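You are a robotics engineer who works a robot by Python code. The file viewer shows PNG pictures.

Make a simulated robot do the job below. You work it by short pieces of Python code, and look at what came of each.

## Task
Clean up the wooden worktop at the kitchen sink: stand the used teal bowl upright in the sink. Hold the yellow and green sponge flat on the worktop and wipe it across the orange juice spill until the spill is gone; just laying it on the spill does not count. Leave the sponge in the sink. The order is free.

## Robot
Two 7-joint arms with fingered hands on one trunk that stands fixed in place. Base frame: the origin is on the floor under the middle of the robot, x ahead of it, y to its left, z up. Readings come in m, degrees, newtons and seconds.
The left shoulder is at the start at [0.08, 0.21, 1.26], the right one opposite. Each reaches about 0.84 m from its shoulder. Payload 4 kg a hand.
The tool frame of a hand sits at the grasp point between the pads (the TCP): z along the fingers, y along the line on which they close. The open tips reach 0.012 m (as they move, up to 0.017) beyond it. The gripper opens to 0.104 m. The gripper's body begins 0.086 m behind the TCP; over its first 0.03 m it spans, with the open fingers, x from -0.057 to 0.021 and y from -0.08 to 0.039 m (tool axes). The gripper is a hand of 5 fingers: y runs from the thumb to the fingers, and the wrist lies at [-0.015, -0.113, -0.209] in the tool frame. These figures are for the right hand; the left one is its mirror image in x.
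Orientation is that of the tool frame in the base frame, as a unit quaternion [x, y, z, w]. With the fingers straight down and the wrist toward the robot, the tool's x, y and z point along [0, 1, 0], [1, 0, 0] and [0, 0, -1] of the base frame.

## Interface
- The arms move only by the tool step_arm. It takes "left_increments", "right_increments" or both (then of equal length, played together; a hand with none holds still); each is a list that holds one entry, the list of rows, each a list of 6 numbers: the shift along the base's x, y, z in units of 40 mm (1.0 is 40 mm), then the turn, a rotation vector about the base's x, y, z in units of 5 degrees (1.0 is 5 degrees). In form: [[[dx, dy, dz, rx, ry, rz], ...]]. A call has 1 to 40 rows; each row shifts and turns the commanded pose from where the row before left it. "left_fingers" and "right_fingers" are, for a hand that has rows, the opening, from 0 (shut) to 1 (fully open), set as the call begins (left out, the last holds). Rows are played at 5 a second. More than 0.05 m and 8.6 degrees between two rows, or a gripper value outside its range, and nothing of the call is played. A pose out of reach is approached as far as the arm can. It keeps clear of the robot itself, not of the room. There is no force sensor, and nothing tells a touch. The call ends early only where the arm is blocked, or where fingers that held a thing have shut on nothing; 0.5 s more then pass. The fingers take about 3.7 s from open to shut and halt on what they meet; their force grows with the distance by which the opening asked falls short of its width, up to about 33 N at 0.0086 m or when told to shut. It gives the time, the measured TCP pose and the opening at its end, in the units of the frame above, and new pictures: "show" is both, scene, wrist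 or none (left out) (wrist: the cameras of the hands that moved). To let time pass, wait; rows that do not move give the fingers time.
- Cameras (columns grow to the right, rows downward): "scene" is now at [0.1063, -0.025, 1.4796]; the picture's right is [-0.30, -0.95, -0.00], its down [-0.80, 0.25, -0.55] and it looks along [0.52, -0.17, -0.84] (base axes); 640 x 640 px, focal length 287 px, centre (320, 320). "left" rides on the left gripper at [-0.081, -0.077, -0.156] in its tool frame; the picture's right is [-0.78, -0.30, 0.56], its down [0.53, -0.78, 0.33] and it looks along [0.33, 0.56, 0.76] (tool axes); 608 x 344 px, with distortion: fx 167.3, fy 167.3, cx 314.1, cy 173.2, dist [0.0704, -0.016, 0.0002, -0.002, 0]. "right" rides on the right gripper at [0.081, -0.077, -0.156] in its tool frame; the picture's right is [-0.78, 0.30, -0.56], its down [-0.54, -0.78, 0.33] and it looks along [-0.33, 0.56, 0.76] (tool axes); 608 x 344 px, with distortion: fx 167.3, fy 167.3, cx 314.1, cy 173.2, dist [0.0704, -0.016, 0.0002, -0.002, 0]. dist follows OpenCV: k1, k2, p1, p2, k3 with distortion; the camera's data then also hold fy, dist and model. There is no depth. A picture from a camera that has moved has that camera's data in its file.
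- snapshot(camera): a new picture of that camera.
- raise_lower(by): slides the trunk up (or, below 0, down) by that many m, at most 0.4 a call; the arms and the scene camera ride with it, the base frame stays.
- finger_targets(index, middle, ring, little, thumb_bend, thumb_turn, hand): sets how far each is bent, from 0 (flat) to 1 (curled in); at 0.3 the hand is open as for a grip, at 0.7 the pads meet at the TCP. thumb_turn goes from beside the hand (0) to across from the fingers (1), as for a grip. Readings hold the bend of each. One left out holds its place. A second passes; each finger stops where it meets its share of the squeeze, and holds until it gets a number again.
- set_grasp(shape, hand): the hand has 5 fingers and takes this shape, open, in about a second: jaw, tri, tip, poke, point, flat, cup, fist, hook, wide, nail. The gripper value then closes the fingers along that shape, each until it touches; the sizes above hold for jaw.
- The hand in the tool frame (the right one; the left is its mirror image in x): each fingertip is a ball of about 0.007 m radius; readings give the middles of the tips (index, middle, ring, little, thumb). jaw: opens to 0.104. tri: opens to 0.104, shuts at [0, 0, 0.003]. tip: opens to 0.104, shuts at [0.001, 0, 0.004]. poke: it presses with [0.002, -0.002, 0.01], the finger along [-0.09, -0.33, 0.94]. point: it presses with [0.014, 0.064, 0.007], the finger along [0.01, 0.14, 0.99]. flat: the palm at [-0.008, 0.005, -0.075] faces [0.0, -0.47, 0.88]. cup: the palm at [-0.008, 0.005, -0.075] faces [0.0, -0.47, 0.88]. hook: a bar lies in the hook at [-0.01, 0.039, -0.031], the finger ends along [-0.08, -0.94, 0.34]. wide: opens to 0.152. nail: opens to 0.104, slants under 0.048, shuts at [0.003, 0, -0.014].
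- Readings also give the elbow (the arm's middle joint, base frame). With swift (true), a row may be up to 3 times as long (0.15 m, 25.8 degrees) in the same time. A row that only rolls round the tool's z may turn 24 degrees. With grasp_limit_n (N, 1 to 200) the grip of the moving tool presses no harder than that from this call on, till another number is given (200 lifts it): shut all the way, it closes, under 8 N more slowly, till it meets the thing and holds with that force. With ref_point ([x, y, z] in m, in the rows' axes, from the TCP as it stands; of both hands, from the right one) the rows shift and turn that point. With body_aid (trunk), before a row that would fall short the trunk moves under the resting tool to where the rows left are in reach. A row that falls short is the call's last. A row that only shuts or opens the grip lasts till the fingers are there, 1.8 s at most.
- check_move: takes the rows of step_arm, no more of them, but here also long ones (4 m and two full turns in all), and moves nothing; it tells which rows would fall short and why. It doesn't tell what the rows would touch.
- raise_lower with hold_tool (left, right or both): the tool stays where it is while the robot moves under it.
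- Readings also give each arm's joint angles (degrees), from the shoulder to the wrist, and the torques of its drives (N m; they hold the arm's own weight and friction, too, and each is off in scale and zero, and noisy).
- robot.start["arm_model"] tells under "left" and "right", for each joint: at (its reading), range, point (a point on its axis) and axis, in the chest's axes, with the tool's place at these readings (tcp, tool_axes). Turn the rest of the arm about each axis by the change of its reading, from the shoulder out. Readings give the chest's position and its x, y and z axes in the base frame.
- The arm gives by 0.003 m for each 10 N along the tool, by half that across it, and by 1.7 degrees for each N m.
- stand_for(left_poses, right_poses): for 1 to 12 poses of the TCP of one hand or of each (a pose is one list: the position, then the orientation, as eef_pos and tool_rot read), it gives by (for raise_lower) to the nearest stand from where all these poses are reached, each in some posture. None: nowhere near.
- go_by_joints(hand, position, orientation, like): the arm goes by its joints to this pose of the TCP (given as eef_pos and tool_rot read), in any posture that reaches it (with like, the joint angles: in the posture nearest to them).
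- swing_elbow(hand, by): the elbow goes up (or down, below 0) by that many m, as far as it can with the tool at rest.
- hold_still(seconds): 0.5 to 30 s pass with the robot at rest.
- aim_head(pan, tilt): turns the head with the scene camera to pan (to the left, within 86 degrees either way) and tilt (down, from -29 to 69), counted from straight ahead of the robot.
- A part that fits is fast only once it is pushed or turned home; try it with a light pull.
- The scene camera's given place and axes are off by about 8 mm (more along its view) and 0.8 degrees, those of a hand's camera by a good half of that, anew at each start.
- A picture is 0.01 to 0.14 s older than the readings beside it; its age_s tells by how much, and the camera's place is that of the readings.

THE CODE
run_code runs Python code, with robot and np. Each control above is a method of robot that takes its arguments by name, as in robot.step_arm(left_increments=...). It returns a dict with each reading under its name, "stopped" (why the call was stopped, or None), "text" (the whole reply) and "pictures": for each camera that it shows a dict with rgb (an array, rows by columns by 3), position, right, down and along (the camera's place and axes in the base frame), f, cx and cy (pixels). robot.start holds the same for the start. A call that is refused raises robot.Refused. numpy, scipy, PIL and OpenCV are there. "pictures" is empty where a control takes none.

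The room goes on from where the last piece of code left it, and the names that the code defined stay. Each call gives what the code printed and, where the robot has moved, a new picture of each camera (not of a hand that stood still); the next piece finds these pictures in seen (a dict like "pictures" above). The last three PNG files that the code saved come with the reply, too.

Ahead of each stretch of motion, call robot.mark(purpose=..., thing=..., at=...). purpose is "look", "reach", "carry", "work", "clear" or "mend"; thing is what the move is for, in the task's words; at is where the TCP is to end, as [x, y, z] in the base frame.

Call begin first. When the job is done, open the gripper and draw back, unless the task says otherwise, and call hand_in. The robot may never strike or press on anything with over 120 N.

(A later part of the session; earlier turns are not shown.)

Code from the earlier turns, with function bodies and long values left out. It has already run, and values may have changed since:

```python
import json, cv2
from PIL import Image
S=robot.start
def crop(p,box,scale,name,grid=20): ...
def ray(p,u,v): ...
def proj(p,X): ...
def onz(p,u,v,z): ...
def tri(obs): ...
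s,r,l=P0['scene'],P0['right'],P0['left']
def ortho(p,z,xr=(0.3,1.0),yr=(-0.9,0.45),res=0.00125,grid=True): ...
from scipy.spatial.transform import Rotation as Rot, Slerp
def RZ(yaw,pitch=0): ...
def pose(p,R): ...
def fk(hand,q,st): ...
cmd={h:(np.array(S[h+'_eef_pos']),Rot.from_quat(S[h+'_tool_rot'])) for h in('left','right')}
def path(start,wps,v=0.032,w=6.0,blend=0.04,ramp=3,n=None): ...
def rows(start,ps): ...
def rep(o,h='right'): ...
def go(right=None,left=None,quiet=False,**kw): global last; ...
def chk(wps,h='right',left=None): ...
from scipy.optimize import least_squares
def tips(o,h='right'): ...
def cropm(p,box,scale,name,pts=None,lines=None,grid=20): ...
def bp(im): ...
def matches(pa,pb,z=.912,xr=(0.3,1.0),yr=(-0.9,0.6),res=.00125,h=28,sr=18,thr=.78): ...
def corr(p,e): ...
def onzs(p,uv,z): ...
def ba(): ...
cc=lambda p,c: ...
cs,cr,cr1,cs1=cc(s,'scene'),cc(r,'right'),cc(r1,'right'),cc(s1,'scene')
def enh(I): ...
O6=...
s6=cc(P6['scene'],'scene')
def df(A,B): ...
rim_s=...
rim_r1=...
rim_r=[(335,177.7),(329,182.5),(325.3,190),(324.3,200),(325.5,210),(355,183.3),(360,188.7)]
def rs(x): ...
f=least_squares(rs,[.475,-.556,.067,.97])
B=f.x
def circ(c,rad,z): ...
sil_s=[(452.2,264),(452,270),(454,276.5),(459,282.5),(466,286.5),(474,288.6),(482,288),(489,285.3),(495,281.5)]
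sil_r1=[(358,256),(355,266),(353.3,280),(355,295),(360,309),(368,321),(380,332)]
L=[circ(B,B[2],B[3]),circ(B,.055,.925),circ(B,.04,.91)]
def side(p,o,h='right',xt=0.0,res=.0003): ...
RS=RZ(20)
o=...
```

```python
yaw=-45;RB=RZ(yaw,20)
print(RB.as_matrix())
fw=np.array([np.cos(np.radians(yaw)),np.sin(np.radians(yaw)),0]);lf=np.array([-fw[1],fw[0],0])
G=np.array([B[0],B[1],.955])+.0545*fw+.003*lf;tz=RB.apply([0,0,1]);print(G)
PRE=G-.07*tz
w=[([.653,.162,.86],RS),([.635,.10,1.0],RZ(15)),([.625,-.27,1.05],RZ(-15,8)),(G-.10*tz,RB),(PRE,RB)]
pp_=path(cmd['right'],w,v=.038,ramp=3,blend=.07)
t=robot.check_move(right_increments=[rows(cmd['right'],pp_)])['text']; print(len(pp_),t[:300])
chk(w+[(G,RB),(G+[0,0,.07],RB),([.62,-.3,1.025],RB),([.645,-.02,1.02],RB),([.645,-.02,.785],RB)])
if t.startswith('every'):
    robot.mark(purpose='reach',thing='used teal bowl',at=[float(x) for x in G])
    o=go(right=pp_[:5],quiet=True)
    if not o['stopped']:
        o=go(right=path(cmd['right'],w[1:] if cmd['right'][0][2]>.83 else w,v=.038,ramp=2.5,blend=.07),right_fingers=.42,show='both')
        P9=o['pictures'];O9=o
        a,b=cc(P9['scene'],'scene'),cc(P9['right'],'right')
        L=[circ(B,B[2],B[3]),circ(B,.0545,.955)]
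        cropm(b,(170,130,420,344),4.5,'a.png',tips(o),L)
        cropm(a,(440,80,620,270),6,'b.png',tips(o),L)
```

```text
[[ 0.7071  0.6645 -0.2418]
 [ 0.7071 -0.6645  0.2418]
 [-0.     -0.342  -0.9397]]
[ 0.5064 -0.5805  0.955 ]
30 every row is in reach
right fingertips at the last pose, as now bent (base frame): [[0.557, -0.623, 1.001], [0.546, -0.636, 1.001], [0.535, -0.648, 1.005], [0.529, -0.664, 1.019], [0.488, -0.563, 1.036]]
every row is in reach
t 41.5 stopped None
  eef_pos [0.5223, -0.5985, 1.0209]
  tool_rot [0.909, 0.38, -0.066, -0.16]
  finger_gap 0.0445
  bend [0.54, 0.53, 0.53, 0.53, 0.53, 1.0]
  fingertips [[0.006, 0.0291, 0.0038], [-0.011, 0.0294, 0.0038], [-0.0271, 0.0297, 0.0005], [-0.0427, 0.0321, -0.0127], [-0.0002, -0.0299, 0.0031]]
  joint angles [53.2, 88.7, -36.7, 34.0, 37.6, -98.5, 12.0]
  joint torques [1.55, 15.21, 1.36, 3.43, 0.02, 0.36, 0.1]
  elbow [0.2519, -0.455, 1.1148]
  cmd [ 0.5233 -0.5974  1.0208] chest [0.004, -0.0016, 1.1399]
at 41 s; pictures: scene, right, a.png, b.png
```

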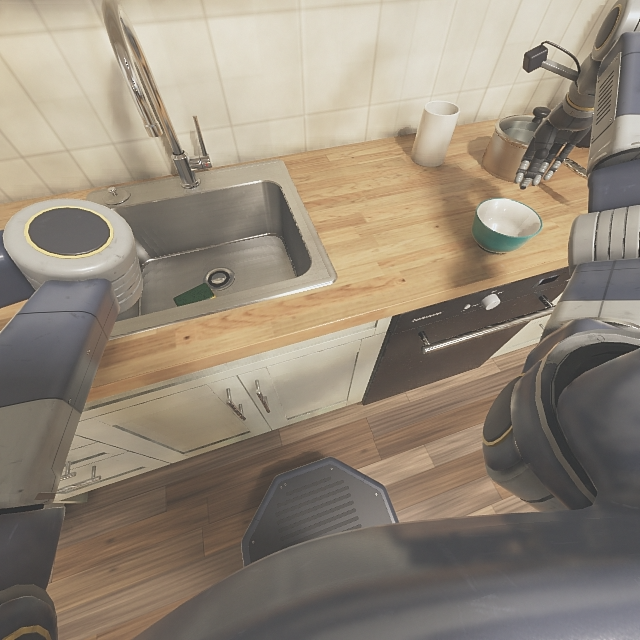

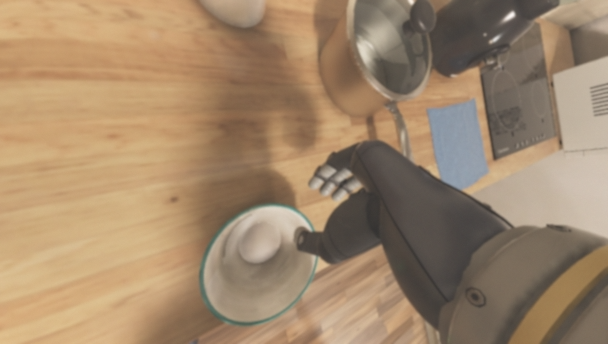

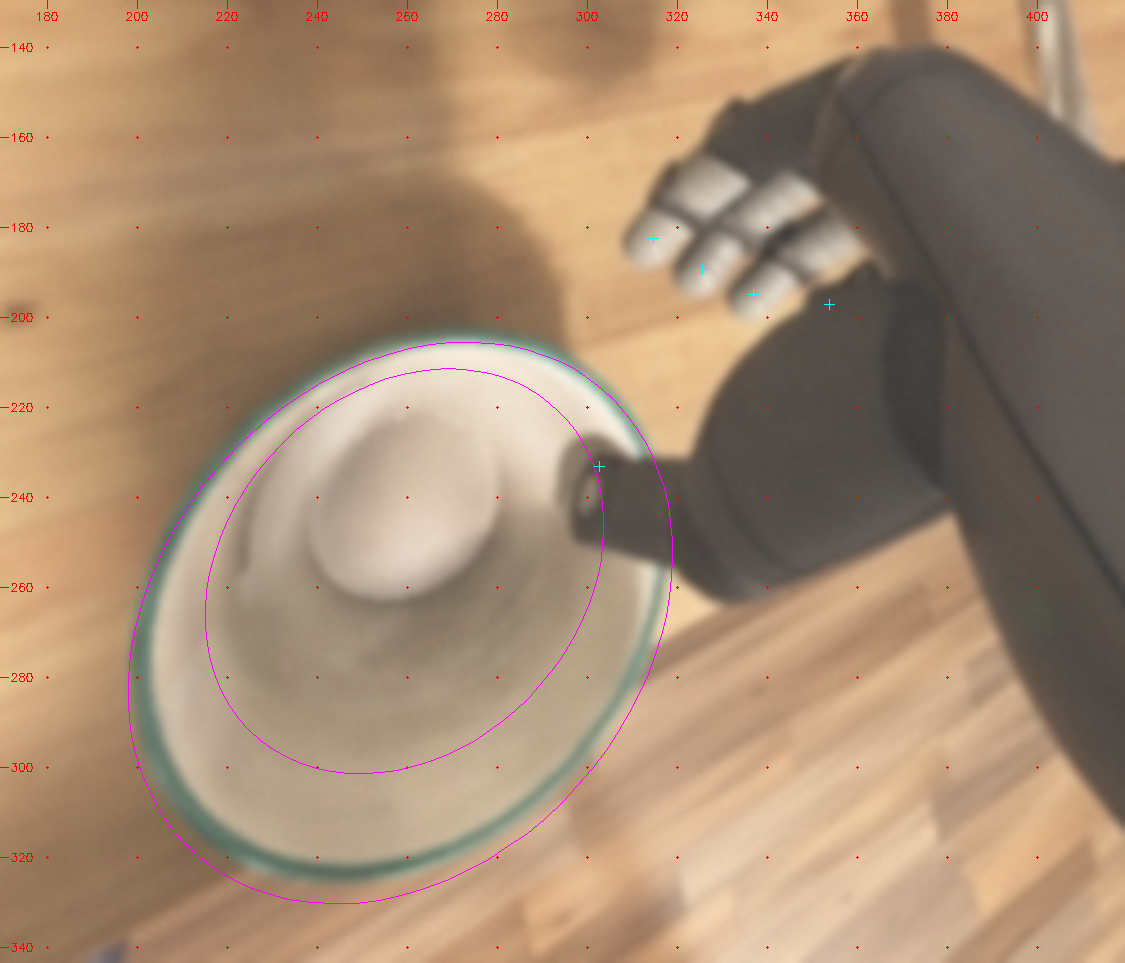

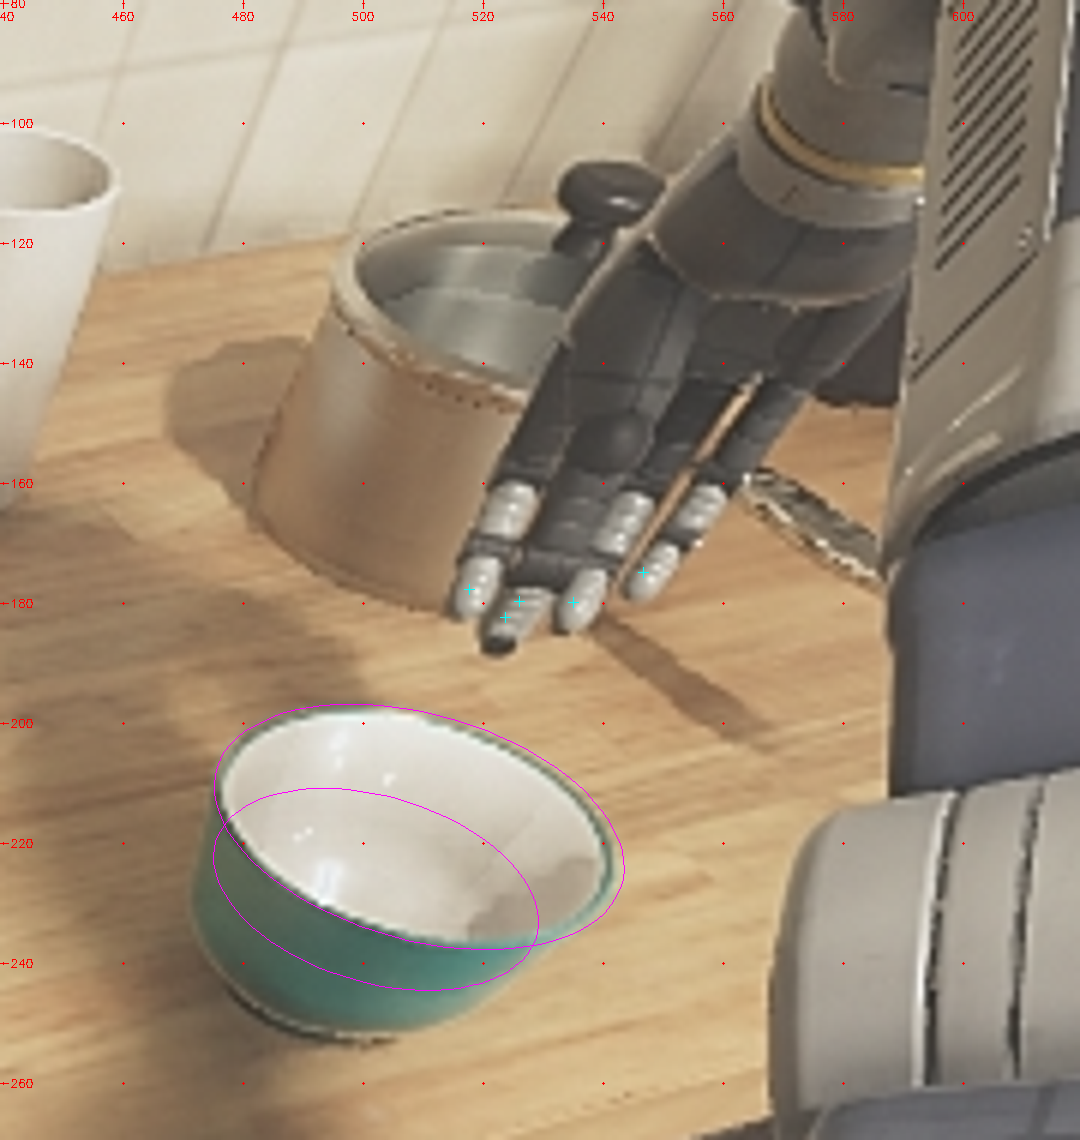

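```python
from scipy.ndimage import map_coordinates
def rimpts(p,C3,span=9,thr=4):
    I=p['rgb'].astype(np.float32);te=cv2.GaussianBlur(I[...,1]-I[...,0],(0,0),.6)
    uv=proj(p,C3);c=uv.mean(0);out=[]
    for u in uv:
        d=(u-c)/np.linalg.norm(u-c);t=np.arange(-span,span,.2);q=u+t[:,None]*d
        if q[:,1].max()>I.shape[0]-1: continue
        v=map_coordinates(te,[q[:,1],q[:,0]],order=1)
        if v.max()>thr and 2<v.argmax()<len(t)-3: out.append(q[v.argmax()])
    return np.array(out)
a9,b9=a,b
rp=rimpts(b,circ(B,B[2],B[3]),thr=-5);print(len(rp))
rs9=[(476,210),(479,203),(486,199),(496,197.3),(508,198.3),(520,202),(530,207),(538,214),(541.3,222),(539.5,230),(532,235),(520,237),(508,235.5),(495,231),(484,224),(478,217)]
def rs(x): return np.concatenate([np.linalg.norm(onzs(p,uv,x[3])[:,:2]-x[:2],axis=1)-x[2] for p,uv in((a,rs9),(b,rp))])
f=least_squares(rs,B);print(f.x,f.fun.std());B2=f.x
print('knot2',onz(b,173.5,199,.91),onz(cs,421.8,262,.91))
fl=[(238.5,244),(243,232),(252,224),(263,221.5),(275,226),(280.5,238),(277,250),(268,259),(256,263),(244,258.5)]
for z in(.915,.92,.925):
    Q=onzs(b,fl,z)[:,:2];print(z,least_squares(lambda x:np.linalg.norm(Q-x[:2],axis=1)-x[2],[.48,-.56,.06]).x)
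sil9=[(473.3,220),(471.5,229),(473.5,238),(480,246.5),(489,251),(500,252.7),(511,250.8),(520,245),(527,239)]
for z in np.arange(.91,.975,.006):
    print(round(z,3),[round(float(np.linalg.norm(onzs(p,uv,z)[:,:2]-B2[:2],axis=1).min()),4) for p,uv in((cs1,sil_s),(cr1,sil_r1),(a,sil9))])
l9=cc(robot.snapshot(camera='left')['pictures']['left'],'left')
Image.fromarray(np.hstack([ortho(p,.769,(.48,.9),(-.18,.33),.001) for p in(a,l9)])).save('a.png')
Image.fromarray(ortho(b,.91,(.6,.85),(-.5,-.18),.0004)).save('b.png')
```

```text
75
[ 0.4687 -0.5446  0.0635  0.9808] 0.0005474207482787738
knot2 [ 0.5615 -0.4583  0.91  ] [ 0.5582 -0.4576  0.91  ]
0.915 [ 0.469  -0.5446  0.0301]
0.92 [ 0.4708 -0.5443  0.0295]
0.925 [ 0.4726 -0.5441  0.029 ]
0.91 [0.0318, 0.0317, 0.031]
0.916 [0.0378, 0.0372, 0.0389]
0.922 [0.0434, 0.0428, 0.0442]
0.928 [0.0478, 0.0485, 0.0492]
0.934 [0.0503, 0.0543, 0.052]
0.94 [0.0525, 0.0573, 0.0538]
0.946 [0.0539, 0.0584, 0.056]
0.952 [0.0562, 0.0595, 0.0564]
0.958 [0.0592, 0.0614, 0.0574]
0.964 [0.0628, 0.0643, 0.0596]
0.97 [0.0668, 0.068, 0.063]
at 41 s; pictures: a.png, b.png
```

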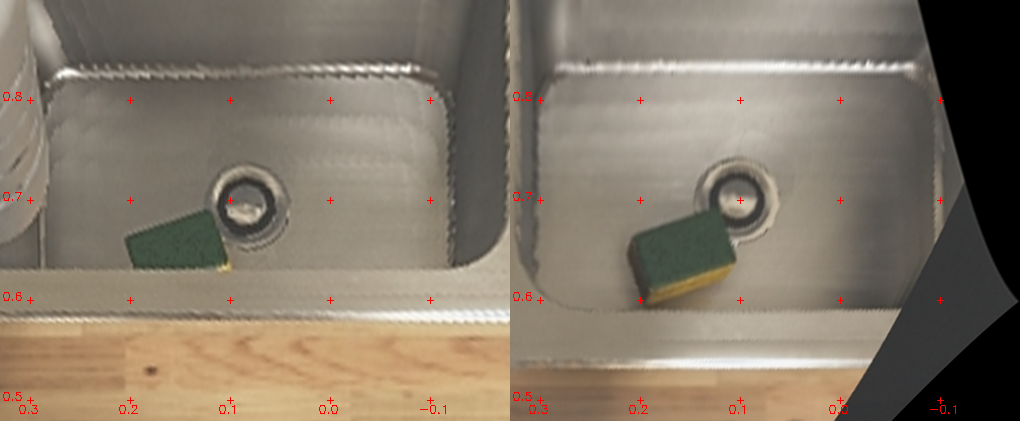

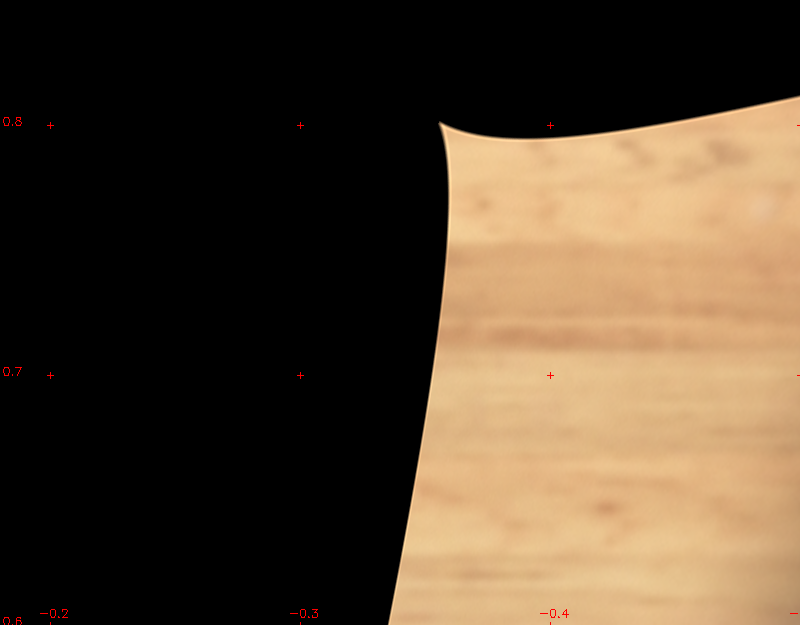

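```python
RB=RZ(yaw,22);tz=RB.apply([0,0,1])
G=np.array([B2[0],B2[1],.957])+.0555*fw+.004*lf;print(G)
robot.mark(purpose='reach',thing='used teal bowl',at=[float(x) for x in G])
o=go(right=path(cmd['right'],[(G,RB)],v=.018,ramp=2),quiet=True)
if not o['stopped']:
    o=go(right=[cmd['right']],right_fingers=0.0,grasp_limit_n=28,show='both')
    P10=o['pictures'];O10=o
    a,b=cc(P10['scene'],'scene'),cc(P10['right'],'right')
    L=[circ(B2,B2[2],B2[3])]
    cropm(b,(170,130,420,344),4.5,'a.png',tips(o),L)
    cropm(a,(440,130,600,280),6,'b.png',tips(o),L)
```

```text
[ 0.5108 -0.581   0.957 ]
t 46.3 stopped None
  eef_pos [0.5085, -0.5803, 0.9572]
  tool_rot [0.907, 0.375, -0.074, -0.179]
  finger_gap 0.0021
  bend [0.69, 0.7, 0.71, 0.71, 0.7, 1.0]
  fingertips [[0.0061, 0.008, 0.0044], [-0.0103, 0.0083, 0.002], [-0.0267, 0.0028, -0.0008], [-0.0418, 0.0063, -0.0117], [0.0001, -0.0057, 0.0012]]
  joint angles [56.4, 78.6, -39.2, 44.6, 37.9, -98.9, 16.3]
  joint torques [1.45, 14.94, 2.08, 3.52, 0.03, 0.43, 0.05]
  elbow [0.2318, -0.4573, 1.064]
  cmd [ 0.5108 -0.581   0.957 ] chest [0.004, -0.0017, 1.1398]
at 46 s; pictures: scene, right, a.png, b.png
```

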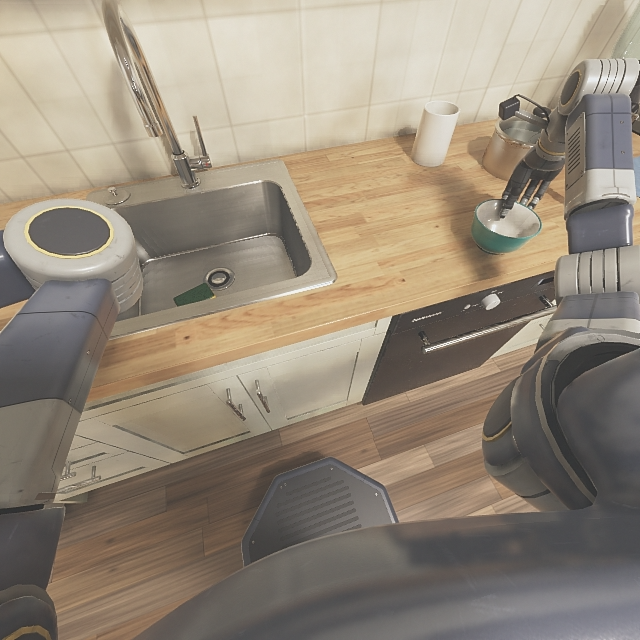

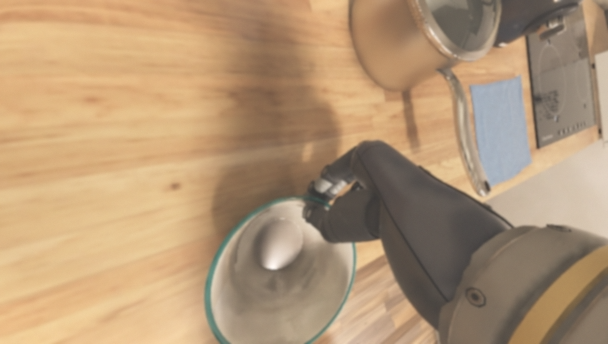

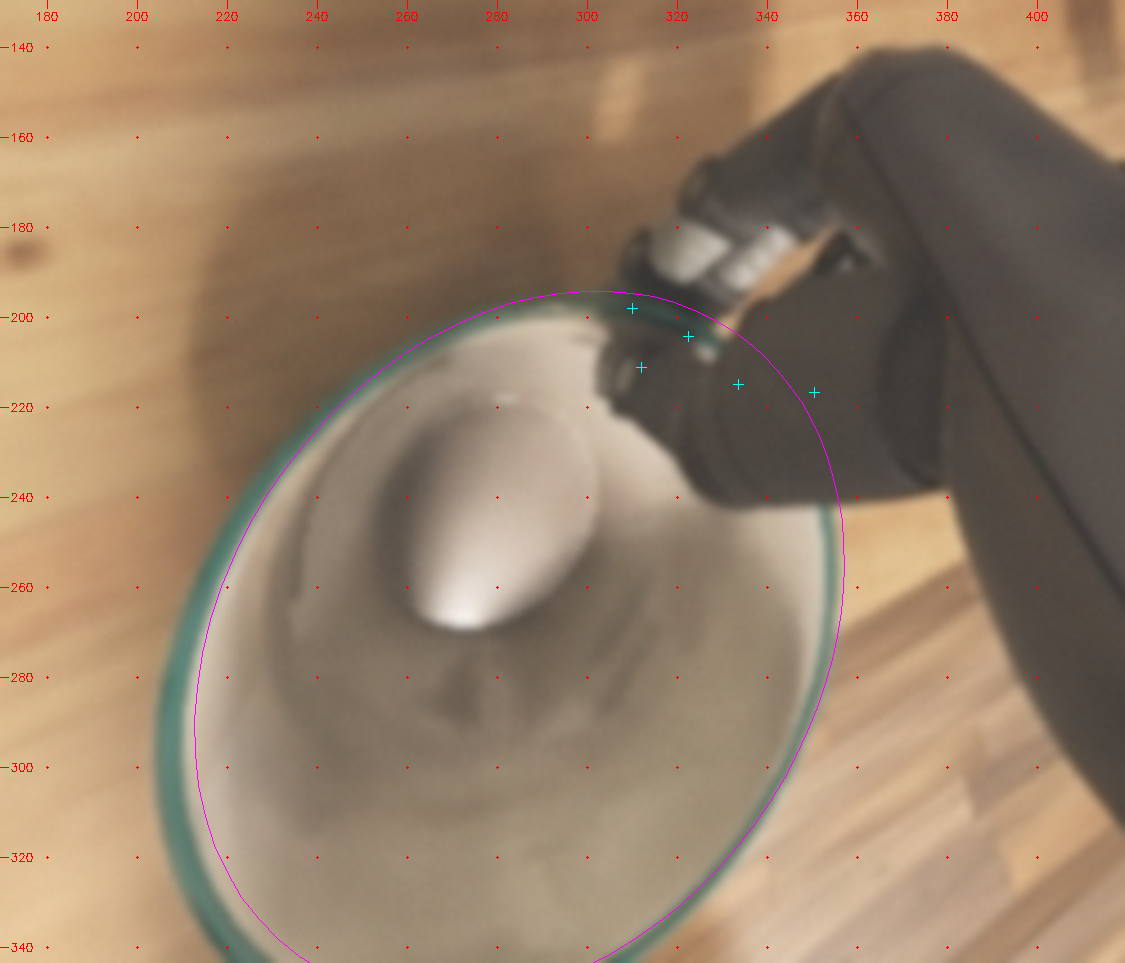

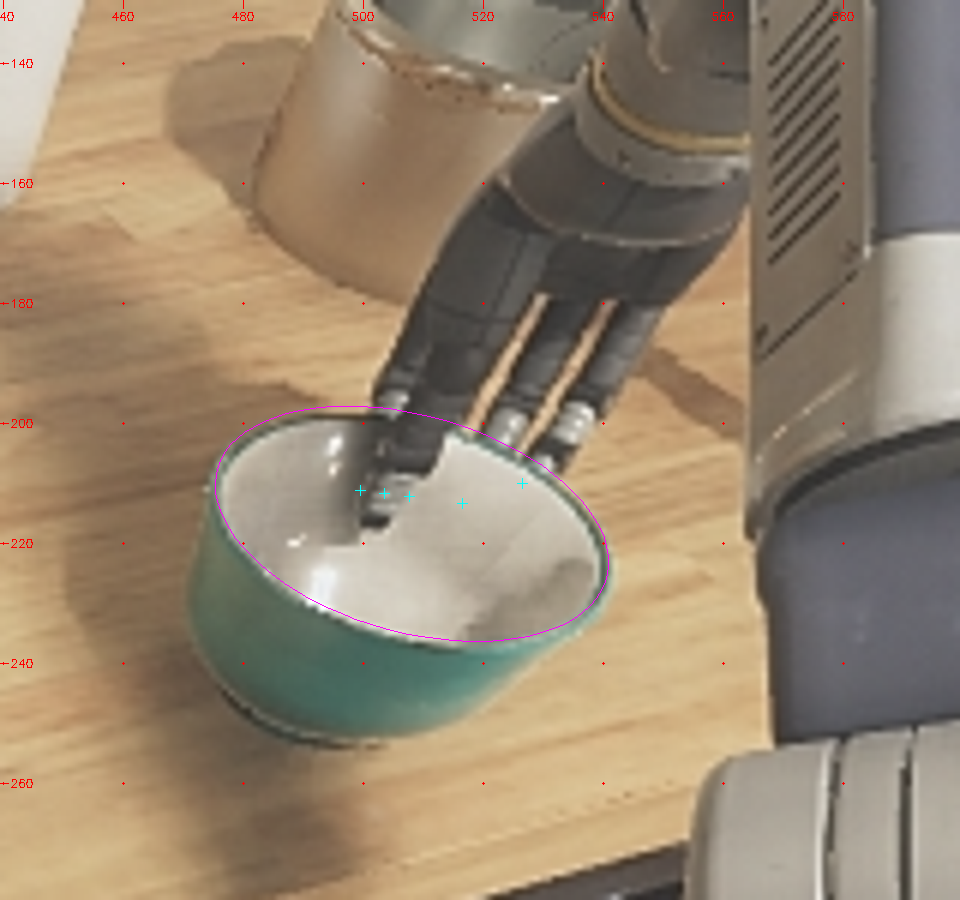

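```python
def circ3(c,n,rad):
    n=n/np.linalg.norm(n);u=np.cross([0,1,0],n);u/=np.linalg.norm(u);v=np.cross(n,u);t=np.linspace(0,2*np.pi,90)
    return c+rad*(np.cos(t)[:,None]*u+np.sin(t)[:,None]*v)
def fitrim(views,c0,n0=(0,0,1),rad=.0635):
    x=np.r_[c0,n0[0]/n0[2],n0[1]/n0[2]]
    for it in range(3):
        D=[]
        for p,sp in views:
            uv=rimpts(p,circ3(x[:3],np.r_[x[3:],1],rad),span=sp if it==0 else max(3,sp/2),thr=2)
            D.append((p['position'],np.array([ray(p,*u)[1] for u in uv])))
        def rs(x):
            n=np.r_[x[3:],1];return np.concatenate([np.linalg.norm(o_+d*(((x[:3]-o_)@n)/(d@n))[:,None]-x[:3],axis=1)-rad for o_,d in D])
        f=least_squares(rs,x,loss='soft_l1',f_scale=.0005);x=f.x
    n=np.r_[x[3:],1];n/=np.linalg.norm(n)
    print('rim',x[:3],'n',n,'tilt',round(np.degrees(np.arccos(n[2])),1),'sd',round(f.fun.std(),4),len(f.fun));return x[:3],n
c10,n10=fitrim([(b,14)],[B2[0],B2[1],B2[3]])
robot.mark(purpose='carry',thing='used teal bowl',at=[.645,-.025,.788])
o=go(right=path(cmd['right'],[(G+[.003,.003,.04],RB)],v=.014,ramp=2),show='both')
P11=o['pictures'];O11=o
a,b=cc(P11['scene'],'scene'),cc(P11['right'],'right')
c11,n11=fitrim([(b,20)],c10+[.003,.003,.04])
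L=[circ3(c11,n11,.0635)]
cropm(b,(170,130,420,344),4.5,'a.png',tips(o),L)
cropm(a,(440,110,600,280),6,'b.png',tips(o),L)
```

```text
rim [ 0.467  -0.5411  0.9806] n [ 0.0101 -0.0117  0.9999] tilt 0.9 sd 0.0002 57
t 47.8 stopped None
  eef_pos [0.5112, -0.5771, 0.9975]
  tool_rot [0.907, 0.375, -0.073, -0.178]
  finger_gap 0.0019
  bend [0.69, 0.7, 0.71, 0.71, 0.7, 1.0]
  fingertips [[0.0061, 0.008, 0.0044], [-0.0103, 0.0083, 0.002], [-0.0267, 0.0028, -0.0008], [-0.0426, 0.0044, -0.0121], [0.0001, -0.0057, 0.0012]]
  joint angles [54.9, 83.5, -37.7, 42.2, 38.3, -102.0, 16.0]
  joint torques [1.39, 16.08, 2.0, 3.68, 0.01, 0.28, 0.09]
  elbow [0.2387, -0.4586, 1.0902]
  cmd [ 0.5138 -0.578   0.997 ] chest [0.0043, -0.002, 1.1398]
rim [ 0.4707 -0.5364  1.0186] n [-0.0005  0.0506  0.9987] tilt 2.9 sd 0.0003 59
at 48 s; pictures: scene, right, a.png, b.png
```

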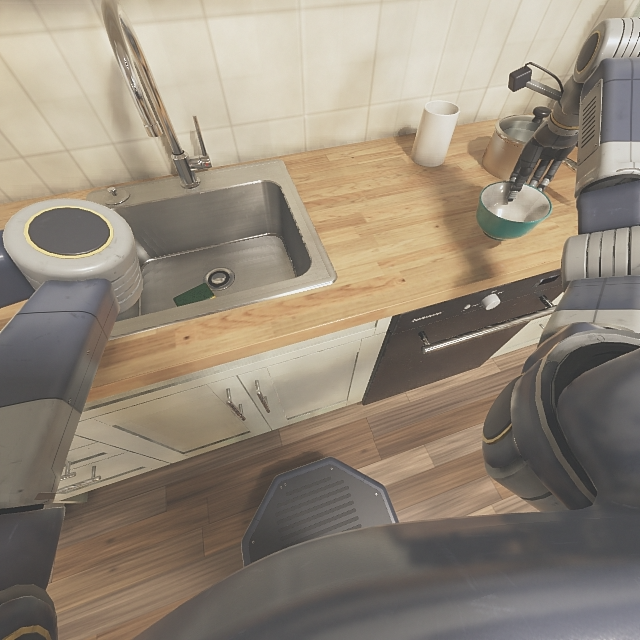

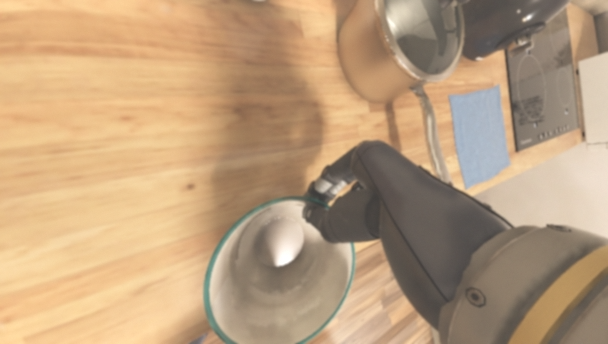

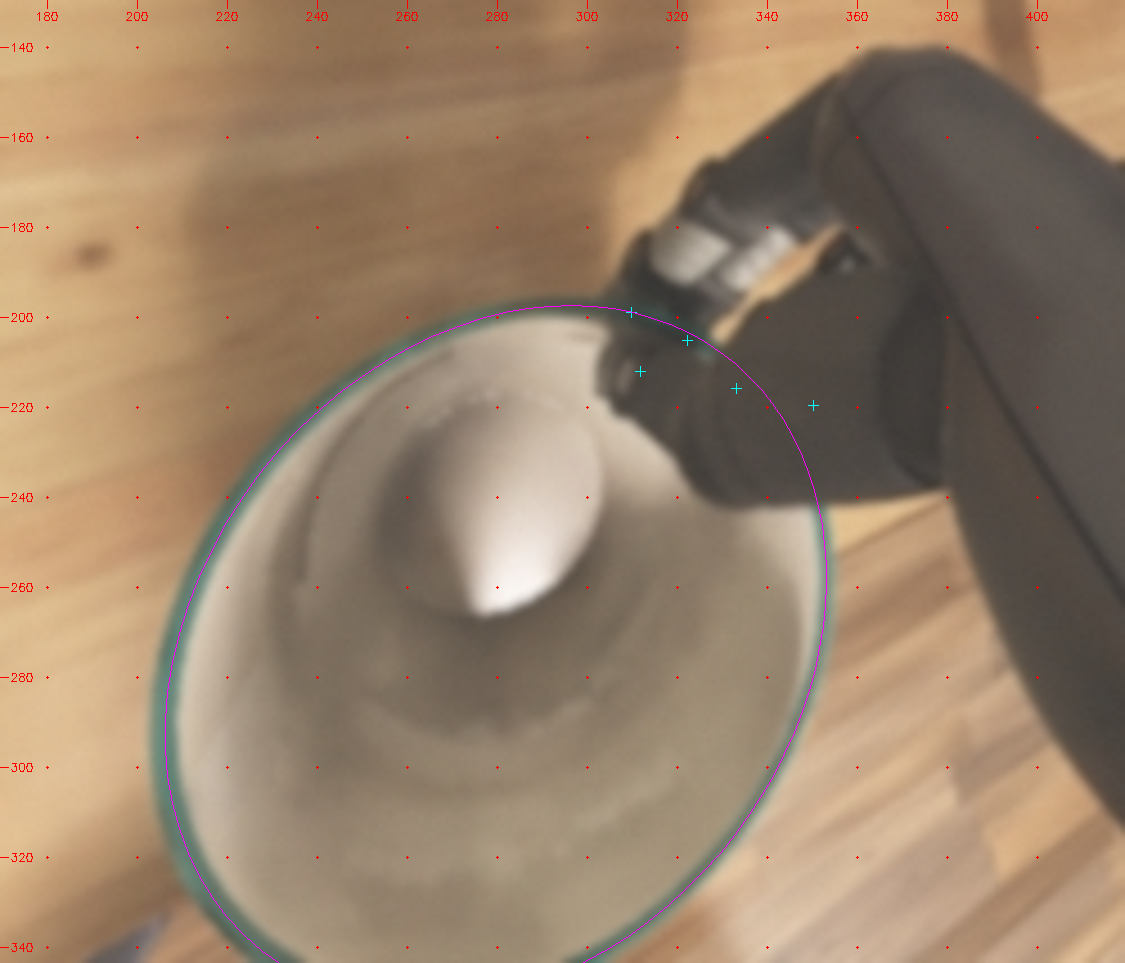

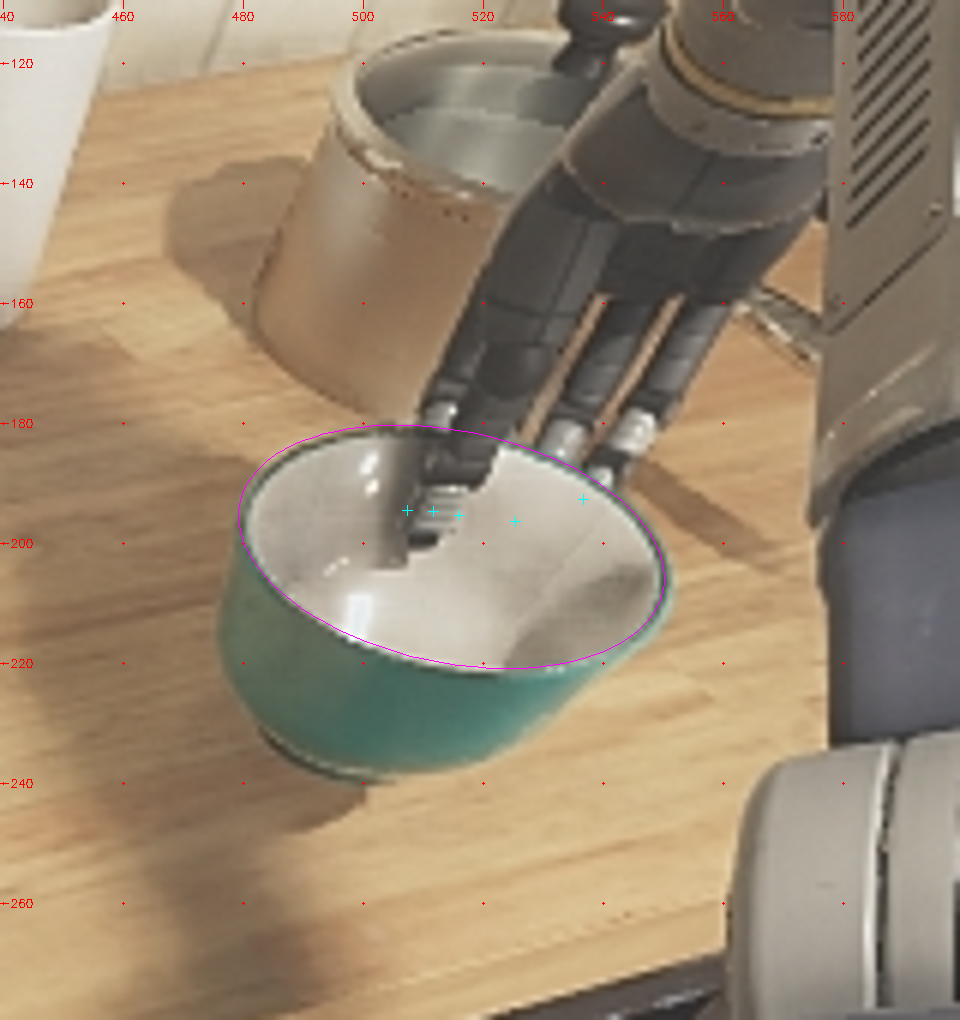

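```python
def level(n): 
    ax=np.cross(n,[0,0,1]);return Rot.from_rotvec(ax/np.linalg.norm(ax)*np.arccos(n[2]))
RP=Rot.from_euler('z',10,degrees=True)*level(n11)*RB
Rmid=Slerp([0,1],Rot.concatenate([RB,RP]))(.5)
w=[([.535,-.545,1.018],RB),([.635,-.30,1.018],Rmid),([.648,-.06,1.015],RP),([.653,-.025,.91],RP),([.655,-.020,.815],RP)]
for nm,q in dict(cam=[.081,-.077,-.156],little=[-.058,.045,-.07],wrist=[-.015,-.113,-.209]).items(): print(nm,RP.apply(q)+[.655,-.02,.79])
chk(w+[([.655,-.02,.785],RP)])
pc=path(cmd['right'],w,v=.03,ramp=4,blend=.055)
t=robot.check_move(right_increments=[rows(cmd['right'],pc)])['text']; print(len(pc),t[:100])
if t.startswith('every'):
    robot.mark(purpose='carry',thing='used teal bowl',at=[.655,-.02,.788])
    o=go(right=pc,show='both')
    P12=o['pictures'];O12=o
    a,b=cc(P12['scene'],'scene'),cc(P12['right'],'right')
    dR=Rot.from_quat(o['right_tool_rot'])*Rot.from_quat(O11['right_tool_rot']).inv()
    c12,n12=fitrim([(b,10)],dR.apply(c11-O11['right_eef_pos'])+o['right_eef_pos'],dR.apply(n11))
    cropm(b,(0,0,608,344),2,'a.png',tips(o),[circ3(c12,n12,.0635)],grid=0)
    crop(robot.snapshot(camera='left')['pictures']['left'],(330,0,560,180),5,'b.png',grid=0)
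```

```text
cam [0.6925 0.0451 0.9666]
little [ 0.6778 -0.1088  0.8335]
wrist [ 0.6269 -0.0289  1.0262]
every row is in reach
30 every row is in reach
right fingertips at the last pose, as now bent (base frame): [[0.661, -0.018, 
t 54.9 stopped None
  eef_pos [0.6526, -0.0189, 0.8158]
  tool_rot [0.865, 0.455, -0.083, -0.192]
  finger_gap 0.0018
  bend [0.69, 0.7, 0.71, 0.71, 0.7, 1.0]
  fingertips [[0.0046, 0.0066, 0.0041], [-0.0113, 0.0082, 0.0019], [-0.027, 0.0025, 0.0007], [-0.0426, 0.0044, -0.0121], [0.0001, -0.0057, 0.0012]]
  joint angles [-9.7, 72.3, -44.6, 25.2, 31.3, -82.9, 62.8]
  joint torques [1.05, 16.83, 0.93, 3.87, -0.07, 0.28, 0.05]
  elbow [0.361, -0.1766, 1.0366]
  cmd [ 0.655 -0.02   0.815] chest [0.0035, 0.0009, 1.1405]
rim [0.6042 0.0131 0.8389] n [-0.0159  0.0036  0.9999] tilt 0.9 sd 0.0002 56
at 55 s; pictures: scene, right, a.png, b.png
```

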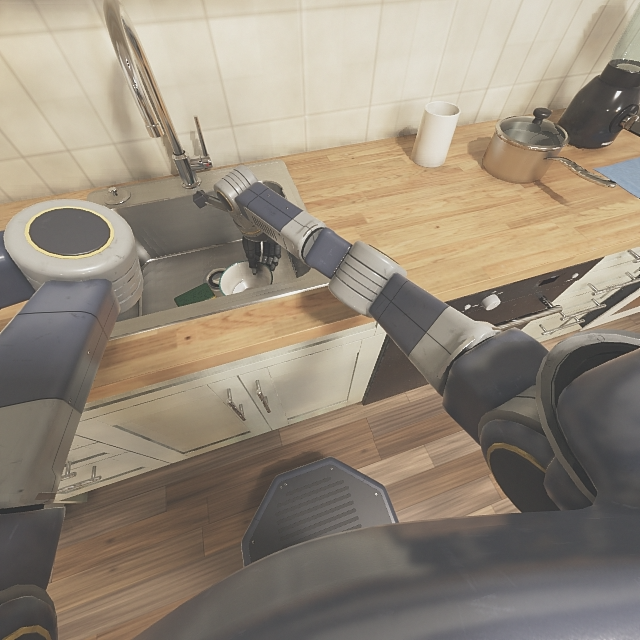

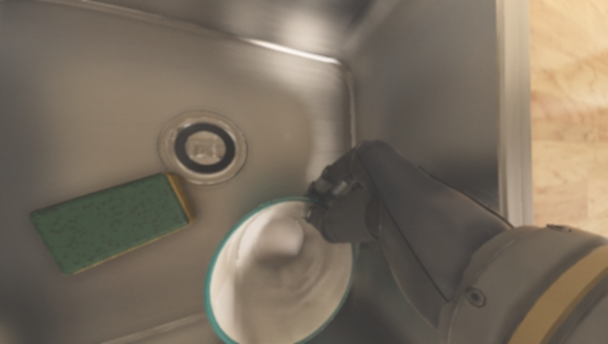

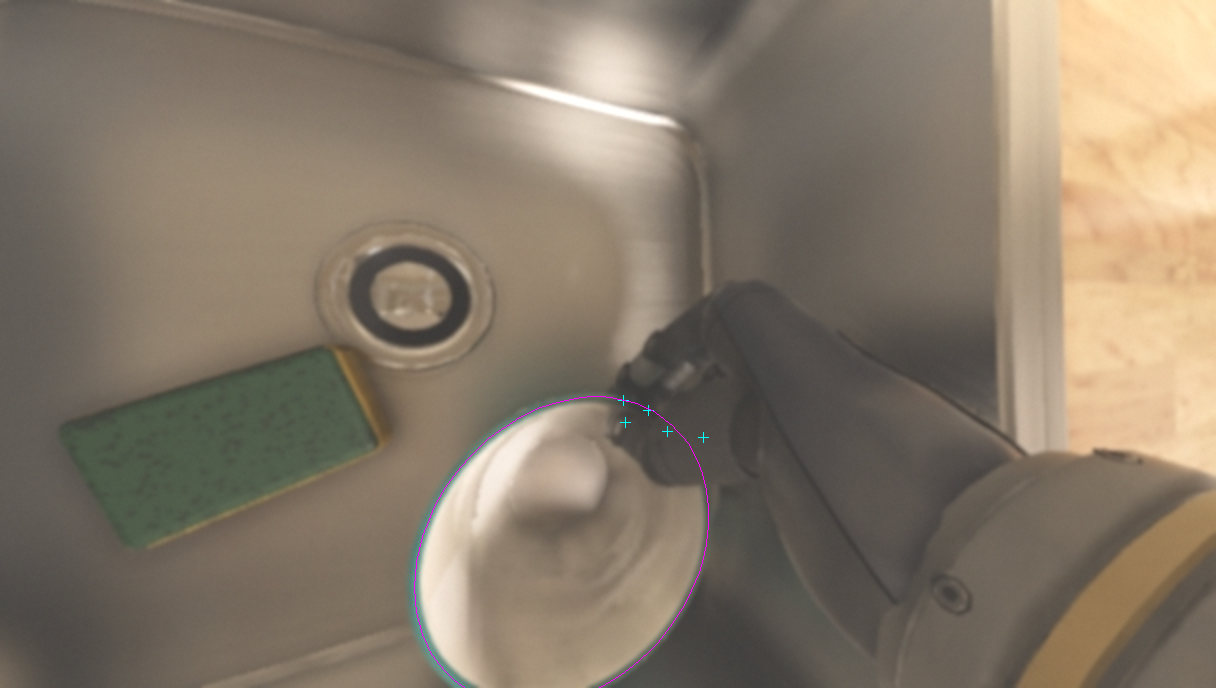

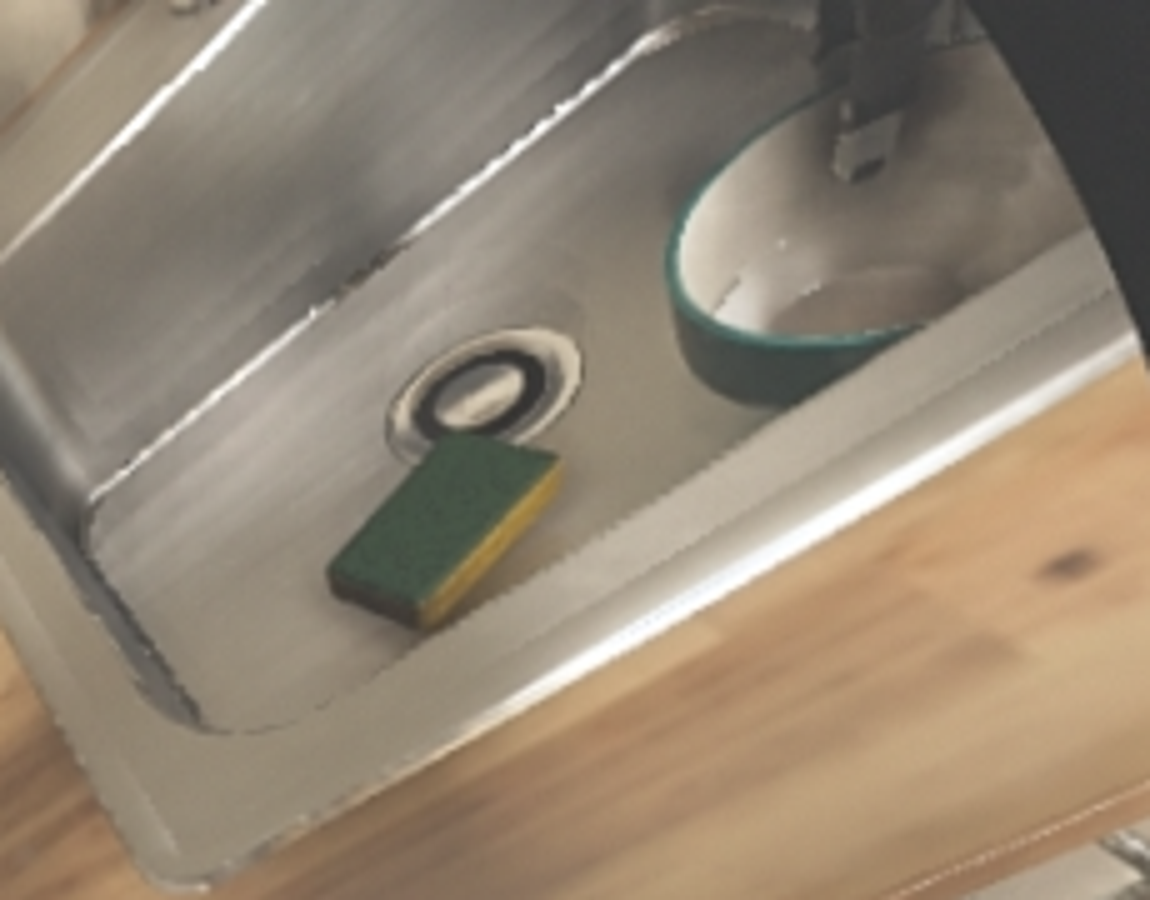

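```python
o=go(right=[(np.array([.655,-.02,z]),RP) for z in(.811,.803,.796,.791,.788,.786,.785)],show='wrist')
b=cc(o['pictures']['right'],'right');O13=o
c13,n13=fitrim([(b,10)],c12-[0,0,.028],n12)
print('rim above TCP',c12[2]-O12['right_eef_pos'][2],c13[2]-o['right_eef_pos'][2])
```

```text
t 56.5 stopped None
  eef_pos [0.6531, -0.0196, 0.7868]
  tool_rot [0.866, 0.455, -0.082, -0.193]
  finger_gap 0.0018
  bend [0.69, 0.7, 0.71, 0.71, 0.7, 1.0]
  fingertips [[0.0046, 0.0066, 0.0041], [-0.0113, 0.0082, 0.0019], [-0.0266, 0.0036, -0.0017], [-0.0426, 0.0044, -0.0121], [0.0001, -0.0057, 0.0012]]
  joint angles [-11.2, 71.1, -44.2, 20.6, 30.9, -78.2, 61.9]
  joint torques [0.66, 15.57, 0.65, 3.15, -0.04, 0.15, -0.03]
  elbow [0.3578, -0.1708, 1.0323]
  cmd [ 0.655 -0.02   0.785] chest [0.0031, 0.0011, 1.1406]
rim [0.6059 0.0128 0.8135] n [ 0.0195 -0.026   0.9995] tilt 1.9 sd 0.0002 53
rim above TCP 0.023120569634418553 0.026699101641251888
at 56 s; pictures: scene, right
```

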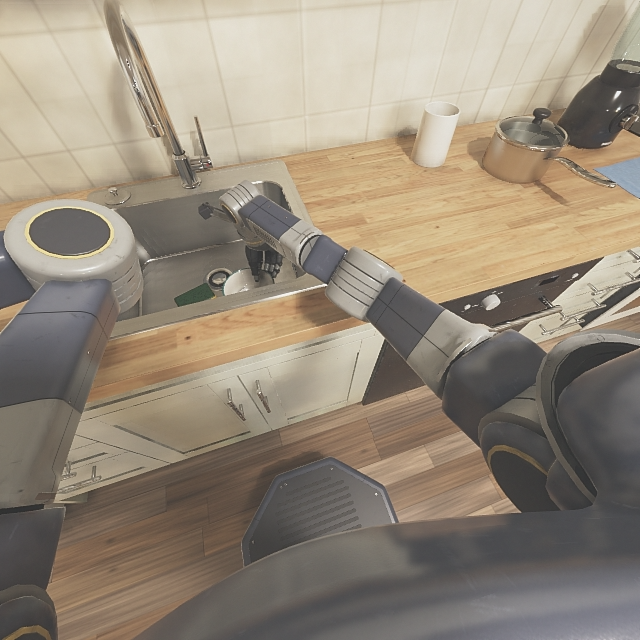

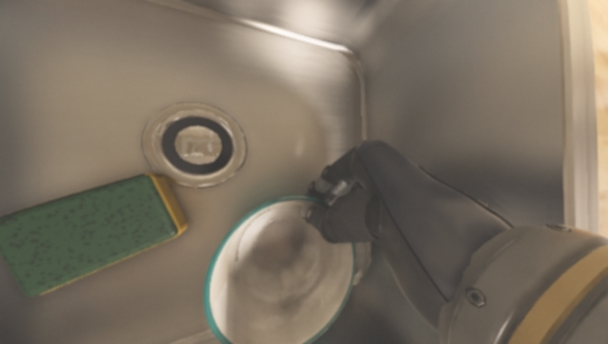

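```python
END=[.56,-.33,1.05]
w=[([.662,-.025,.83],RP),([.645,-.028,.92],RP),([.625,-.07,1.015],RZ(-30,16)),(END,RZ(-15,0))]
pc=path(cmd['right'],w,v=.034,ramp=4,blend=.055)
t=robot.check_move(right_increments=[rows(cmd['right'],pc)])['text']; print(len(pc),t[:100])
robot.mark(purpose='clear',thing='used teal bowl',at=END)
o=go(right=[cmd['right']],right_fingers=.34,show='wrist',quiet=True)
print(o['right_finger_gap'],o['right_fingertips'])
c14,n14=fitrim([(cc(o['pictures']['right'],'right'),10)],c13,(0,0,1))
if t.startswith('every') and o['right_finger_gap']>.025 and n14[2]>.995 and np.linalg.norm(c14-c13)<.008:
    o=go(right=pc,show='both')
    P15=o['pictures']
    a,b=cc(P15['scene'],'scene'),cc(P15['right'],'right')
    b['rgb']=np.mean([b['rgb']]+[robot.snapshot(camera='right')['pictures']['right']['rgb'] for _ in range(3)],0).astype(np.uint8)
    A=[ortho(p,.910,(.61,.82),(-.48,-.19),.0005) for p in(cc(l,'left'),b)]
    Image.fromarray(np.vstack([np.hstack(A),np.hstack([enh(i) for i in A])])).save('a.png')
    lf_=cc(robot.snapshot(camera='left')['pictures']['left'],'left')
    cropm(lf_,(330,0,560,180),5,'b.png',lines=[circ(c14,.0635,c14[2])],grid=0)
```

```text
20 every row is in reach
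right fingertips at the last pose, as now bent (base frame): [[0.566, -0.327, 
0.0363 [[0.0062, 0.0246, 0.0038], [-0.0116, 0.0253, 0.0038], [-0.028, 0.0253, 0.0008], [-0.0428, 0.0273, -0.0135], [-0.0003, -0.0254, 0.0035]]
rim [0.6057 0.0122 0.8123] n [ 0.0045 -0.0086  1.    ] tilt 0.6 sd 0.0002 51
t 63.0 stopped None
  eef_pos [0.5579, -0.3294, 1.0504]
  tool_rot [0.795, 0.607, -0.003, -0.002]
  finger_gap 0.0366
  bend [0.57, 0.57, 0.56, 0.57, 0.55, 1.0]
  fingertips [[0.0062, 0.0246, 0.0038], [-0.0116, 0.0253, 0.0038], [-0.028, 0.0253, 0.0008], [-0.0427, 0.0269, -0.0123], [-0.0003, -0.0254, 0.0035]]
  joint angles [44.5, 72.7, -40.1, 90.1, 39.9, -106.2, 27.9]
  joint torques [0.95, 11.85, 2.89, 1.17, -0.34, 0.73, 0.09]
  elbow [0.272, -0.4175, 1.0367]
  cmd [ 0.56 -0.33  1.05] chest [0.0023, -0.0005, 1.1407]
at 63 s; pictures: scene, right, a.png, b.png
```

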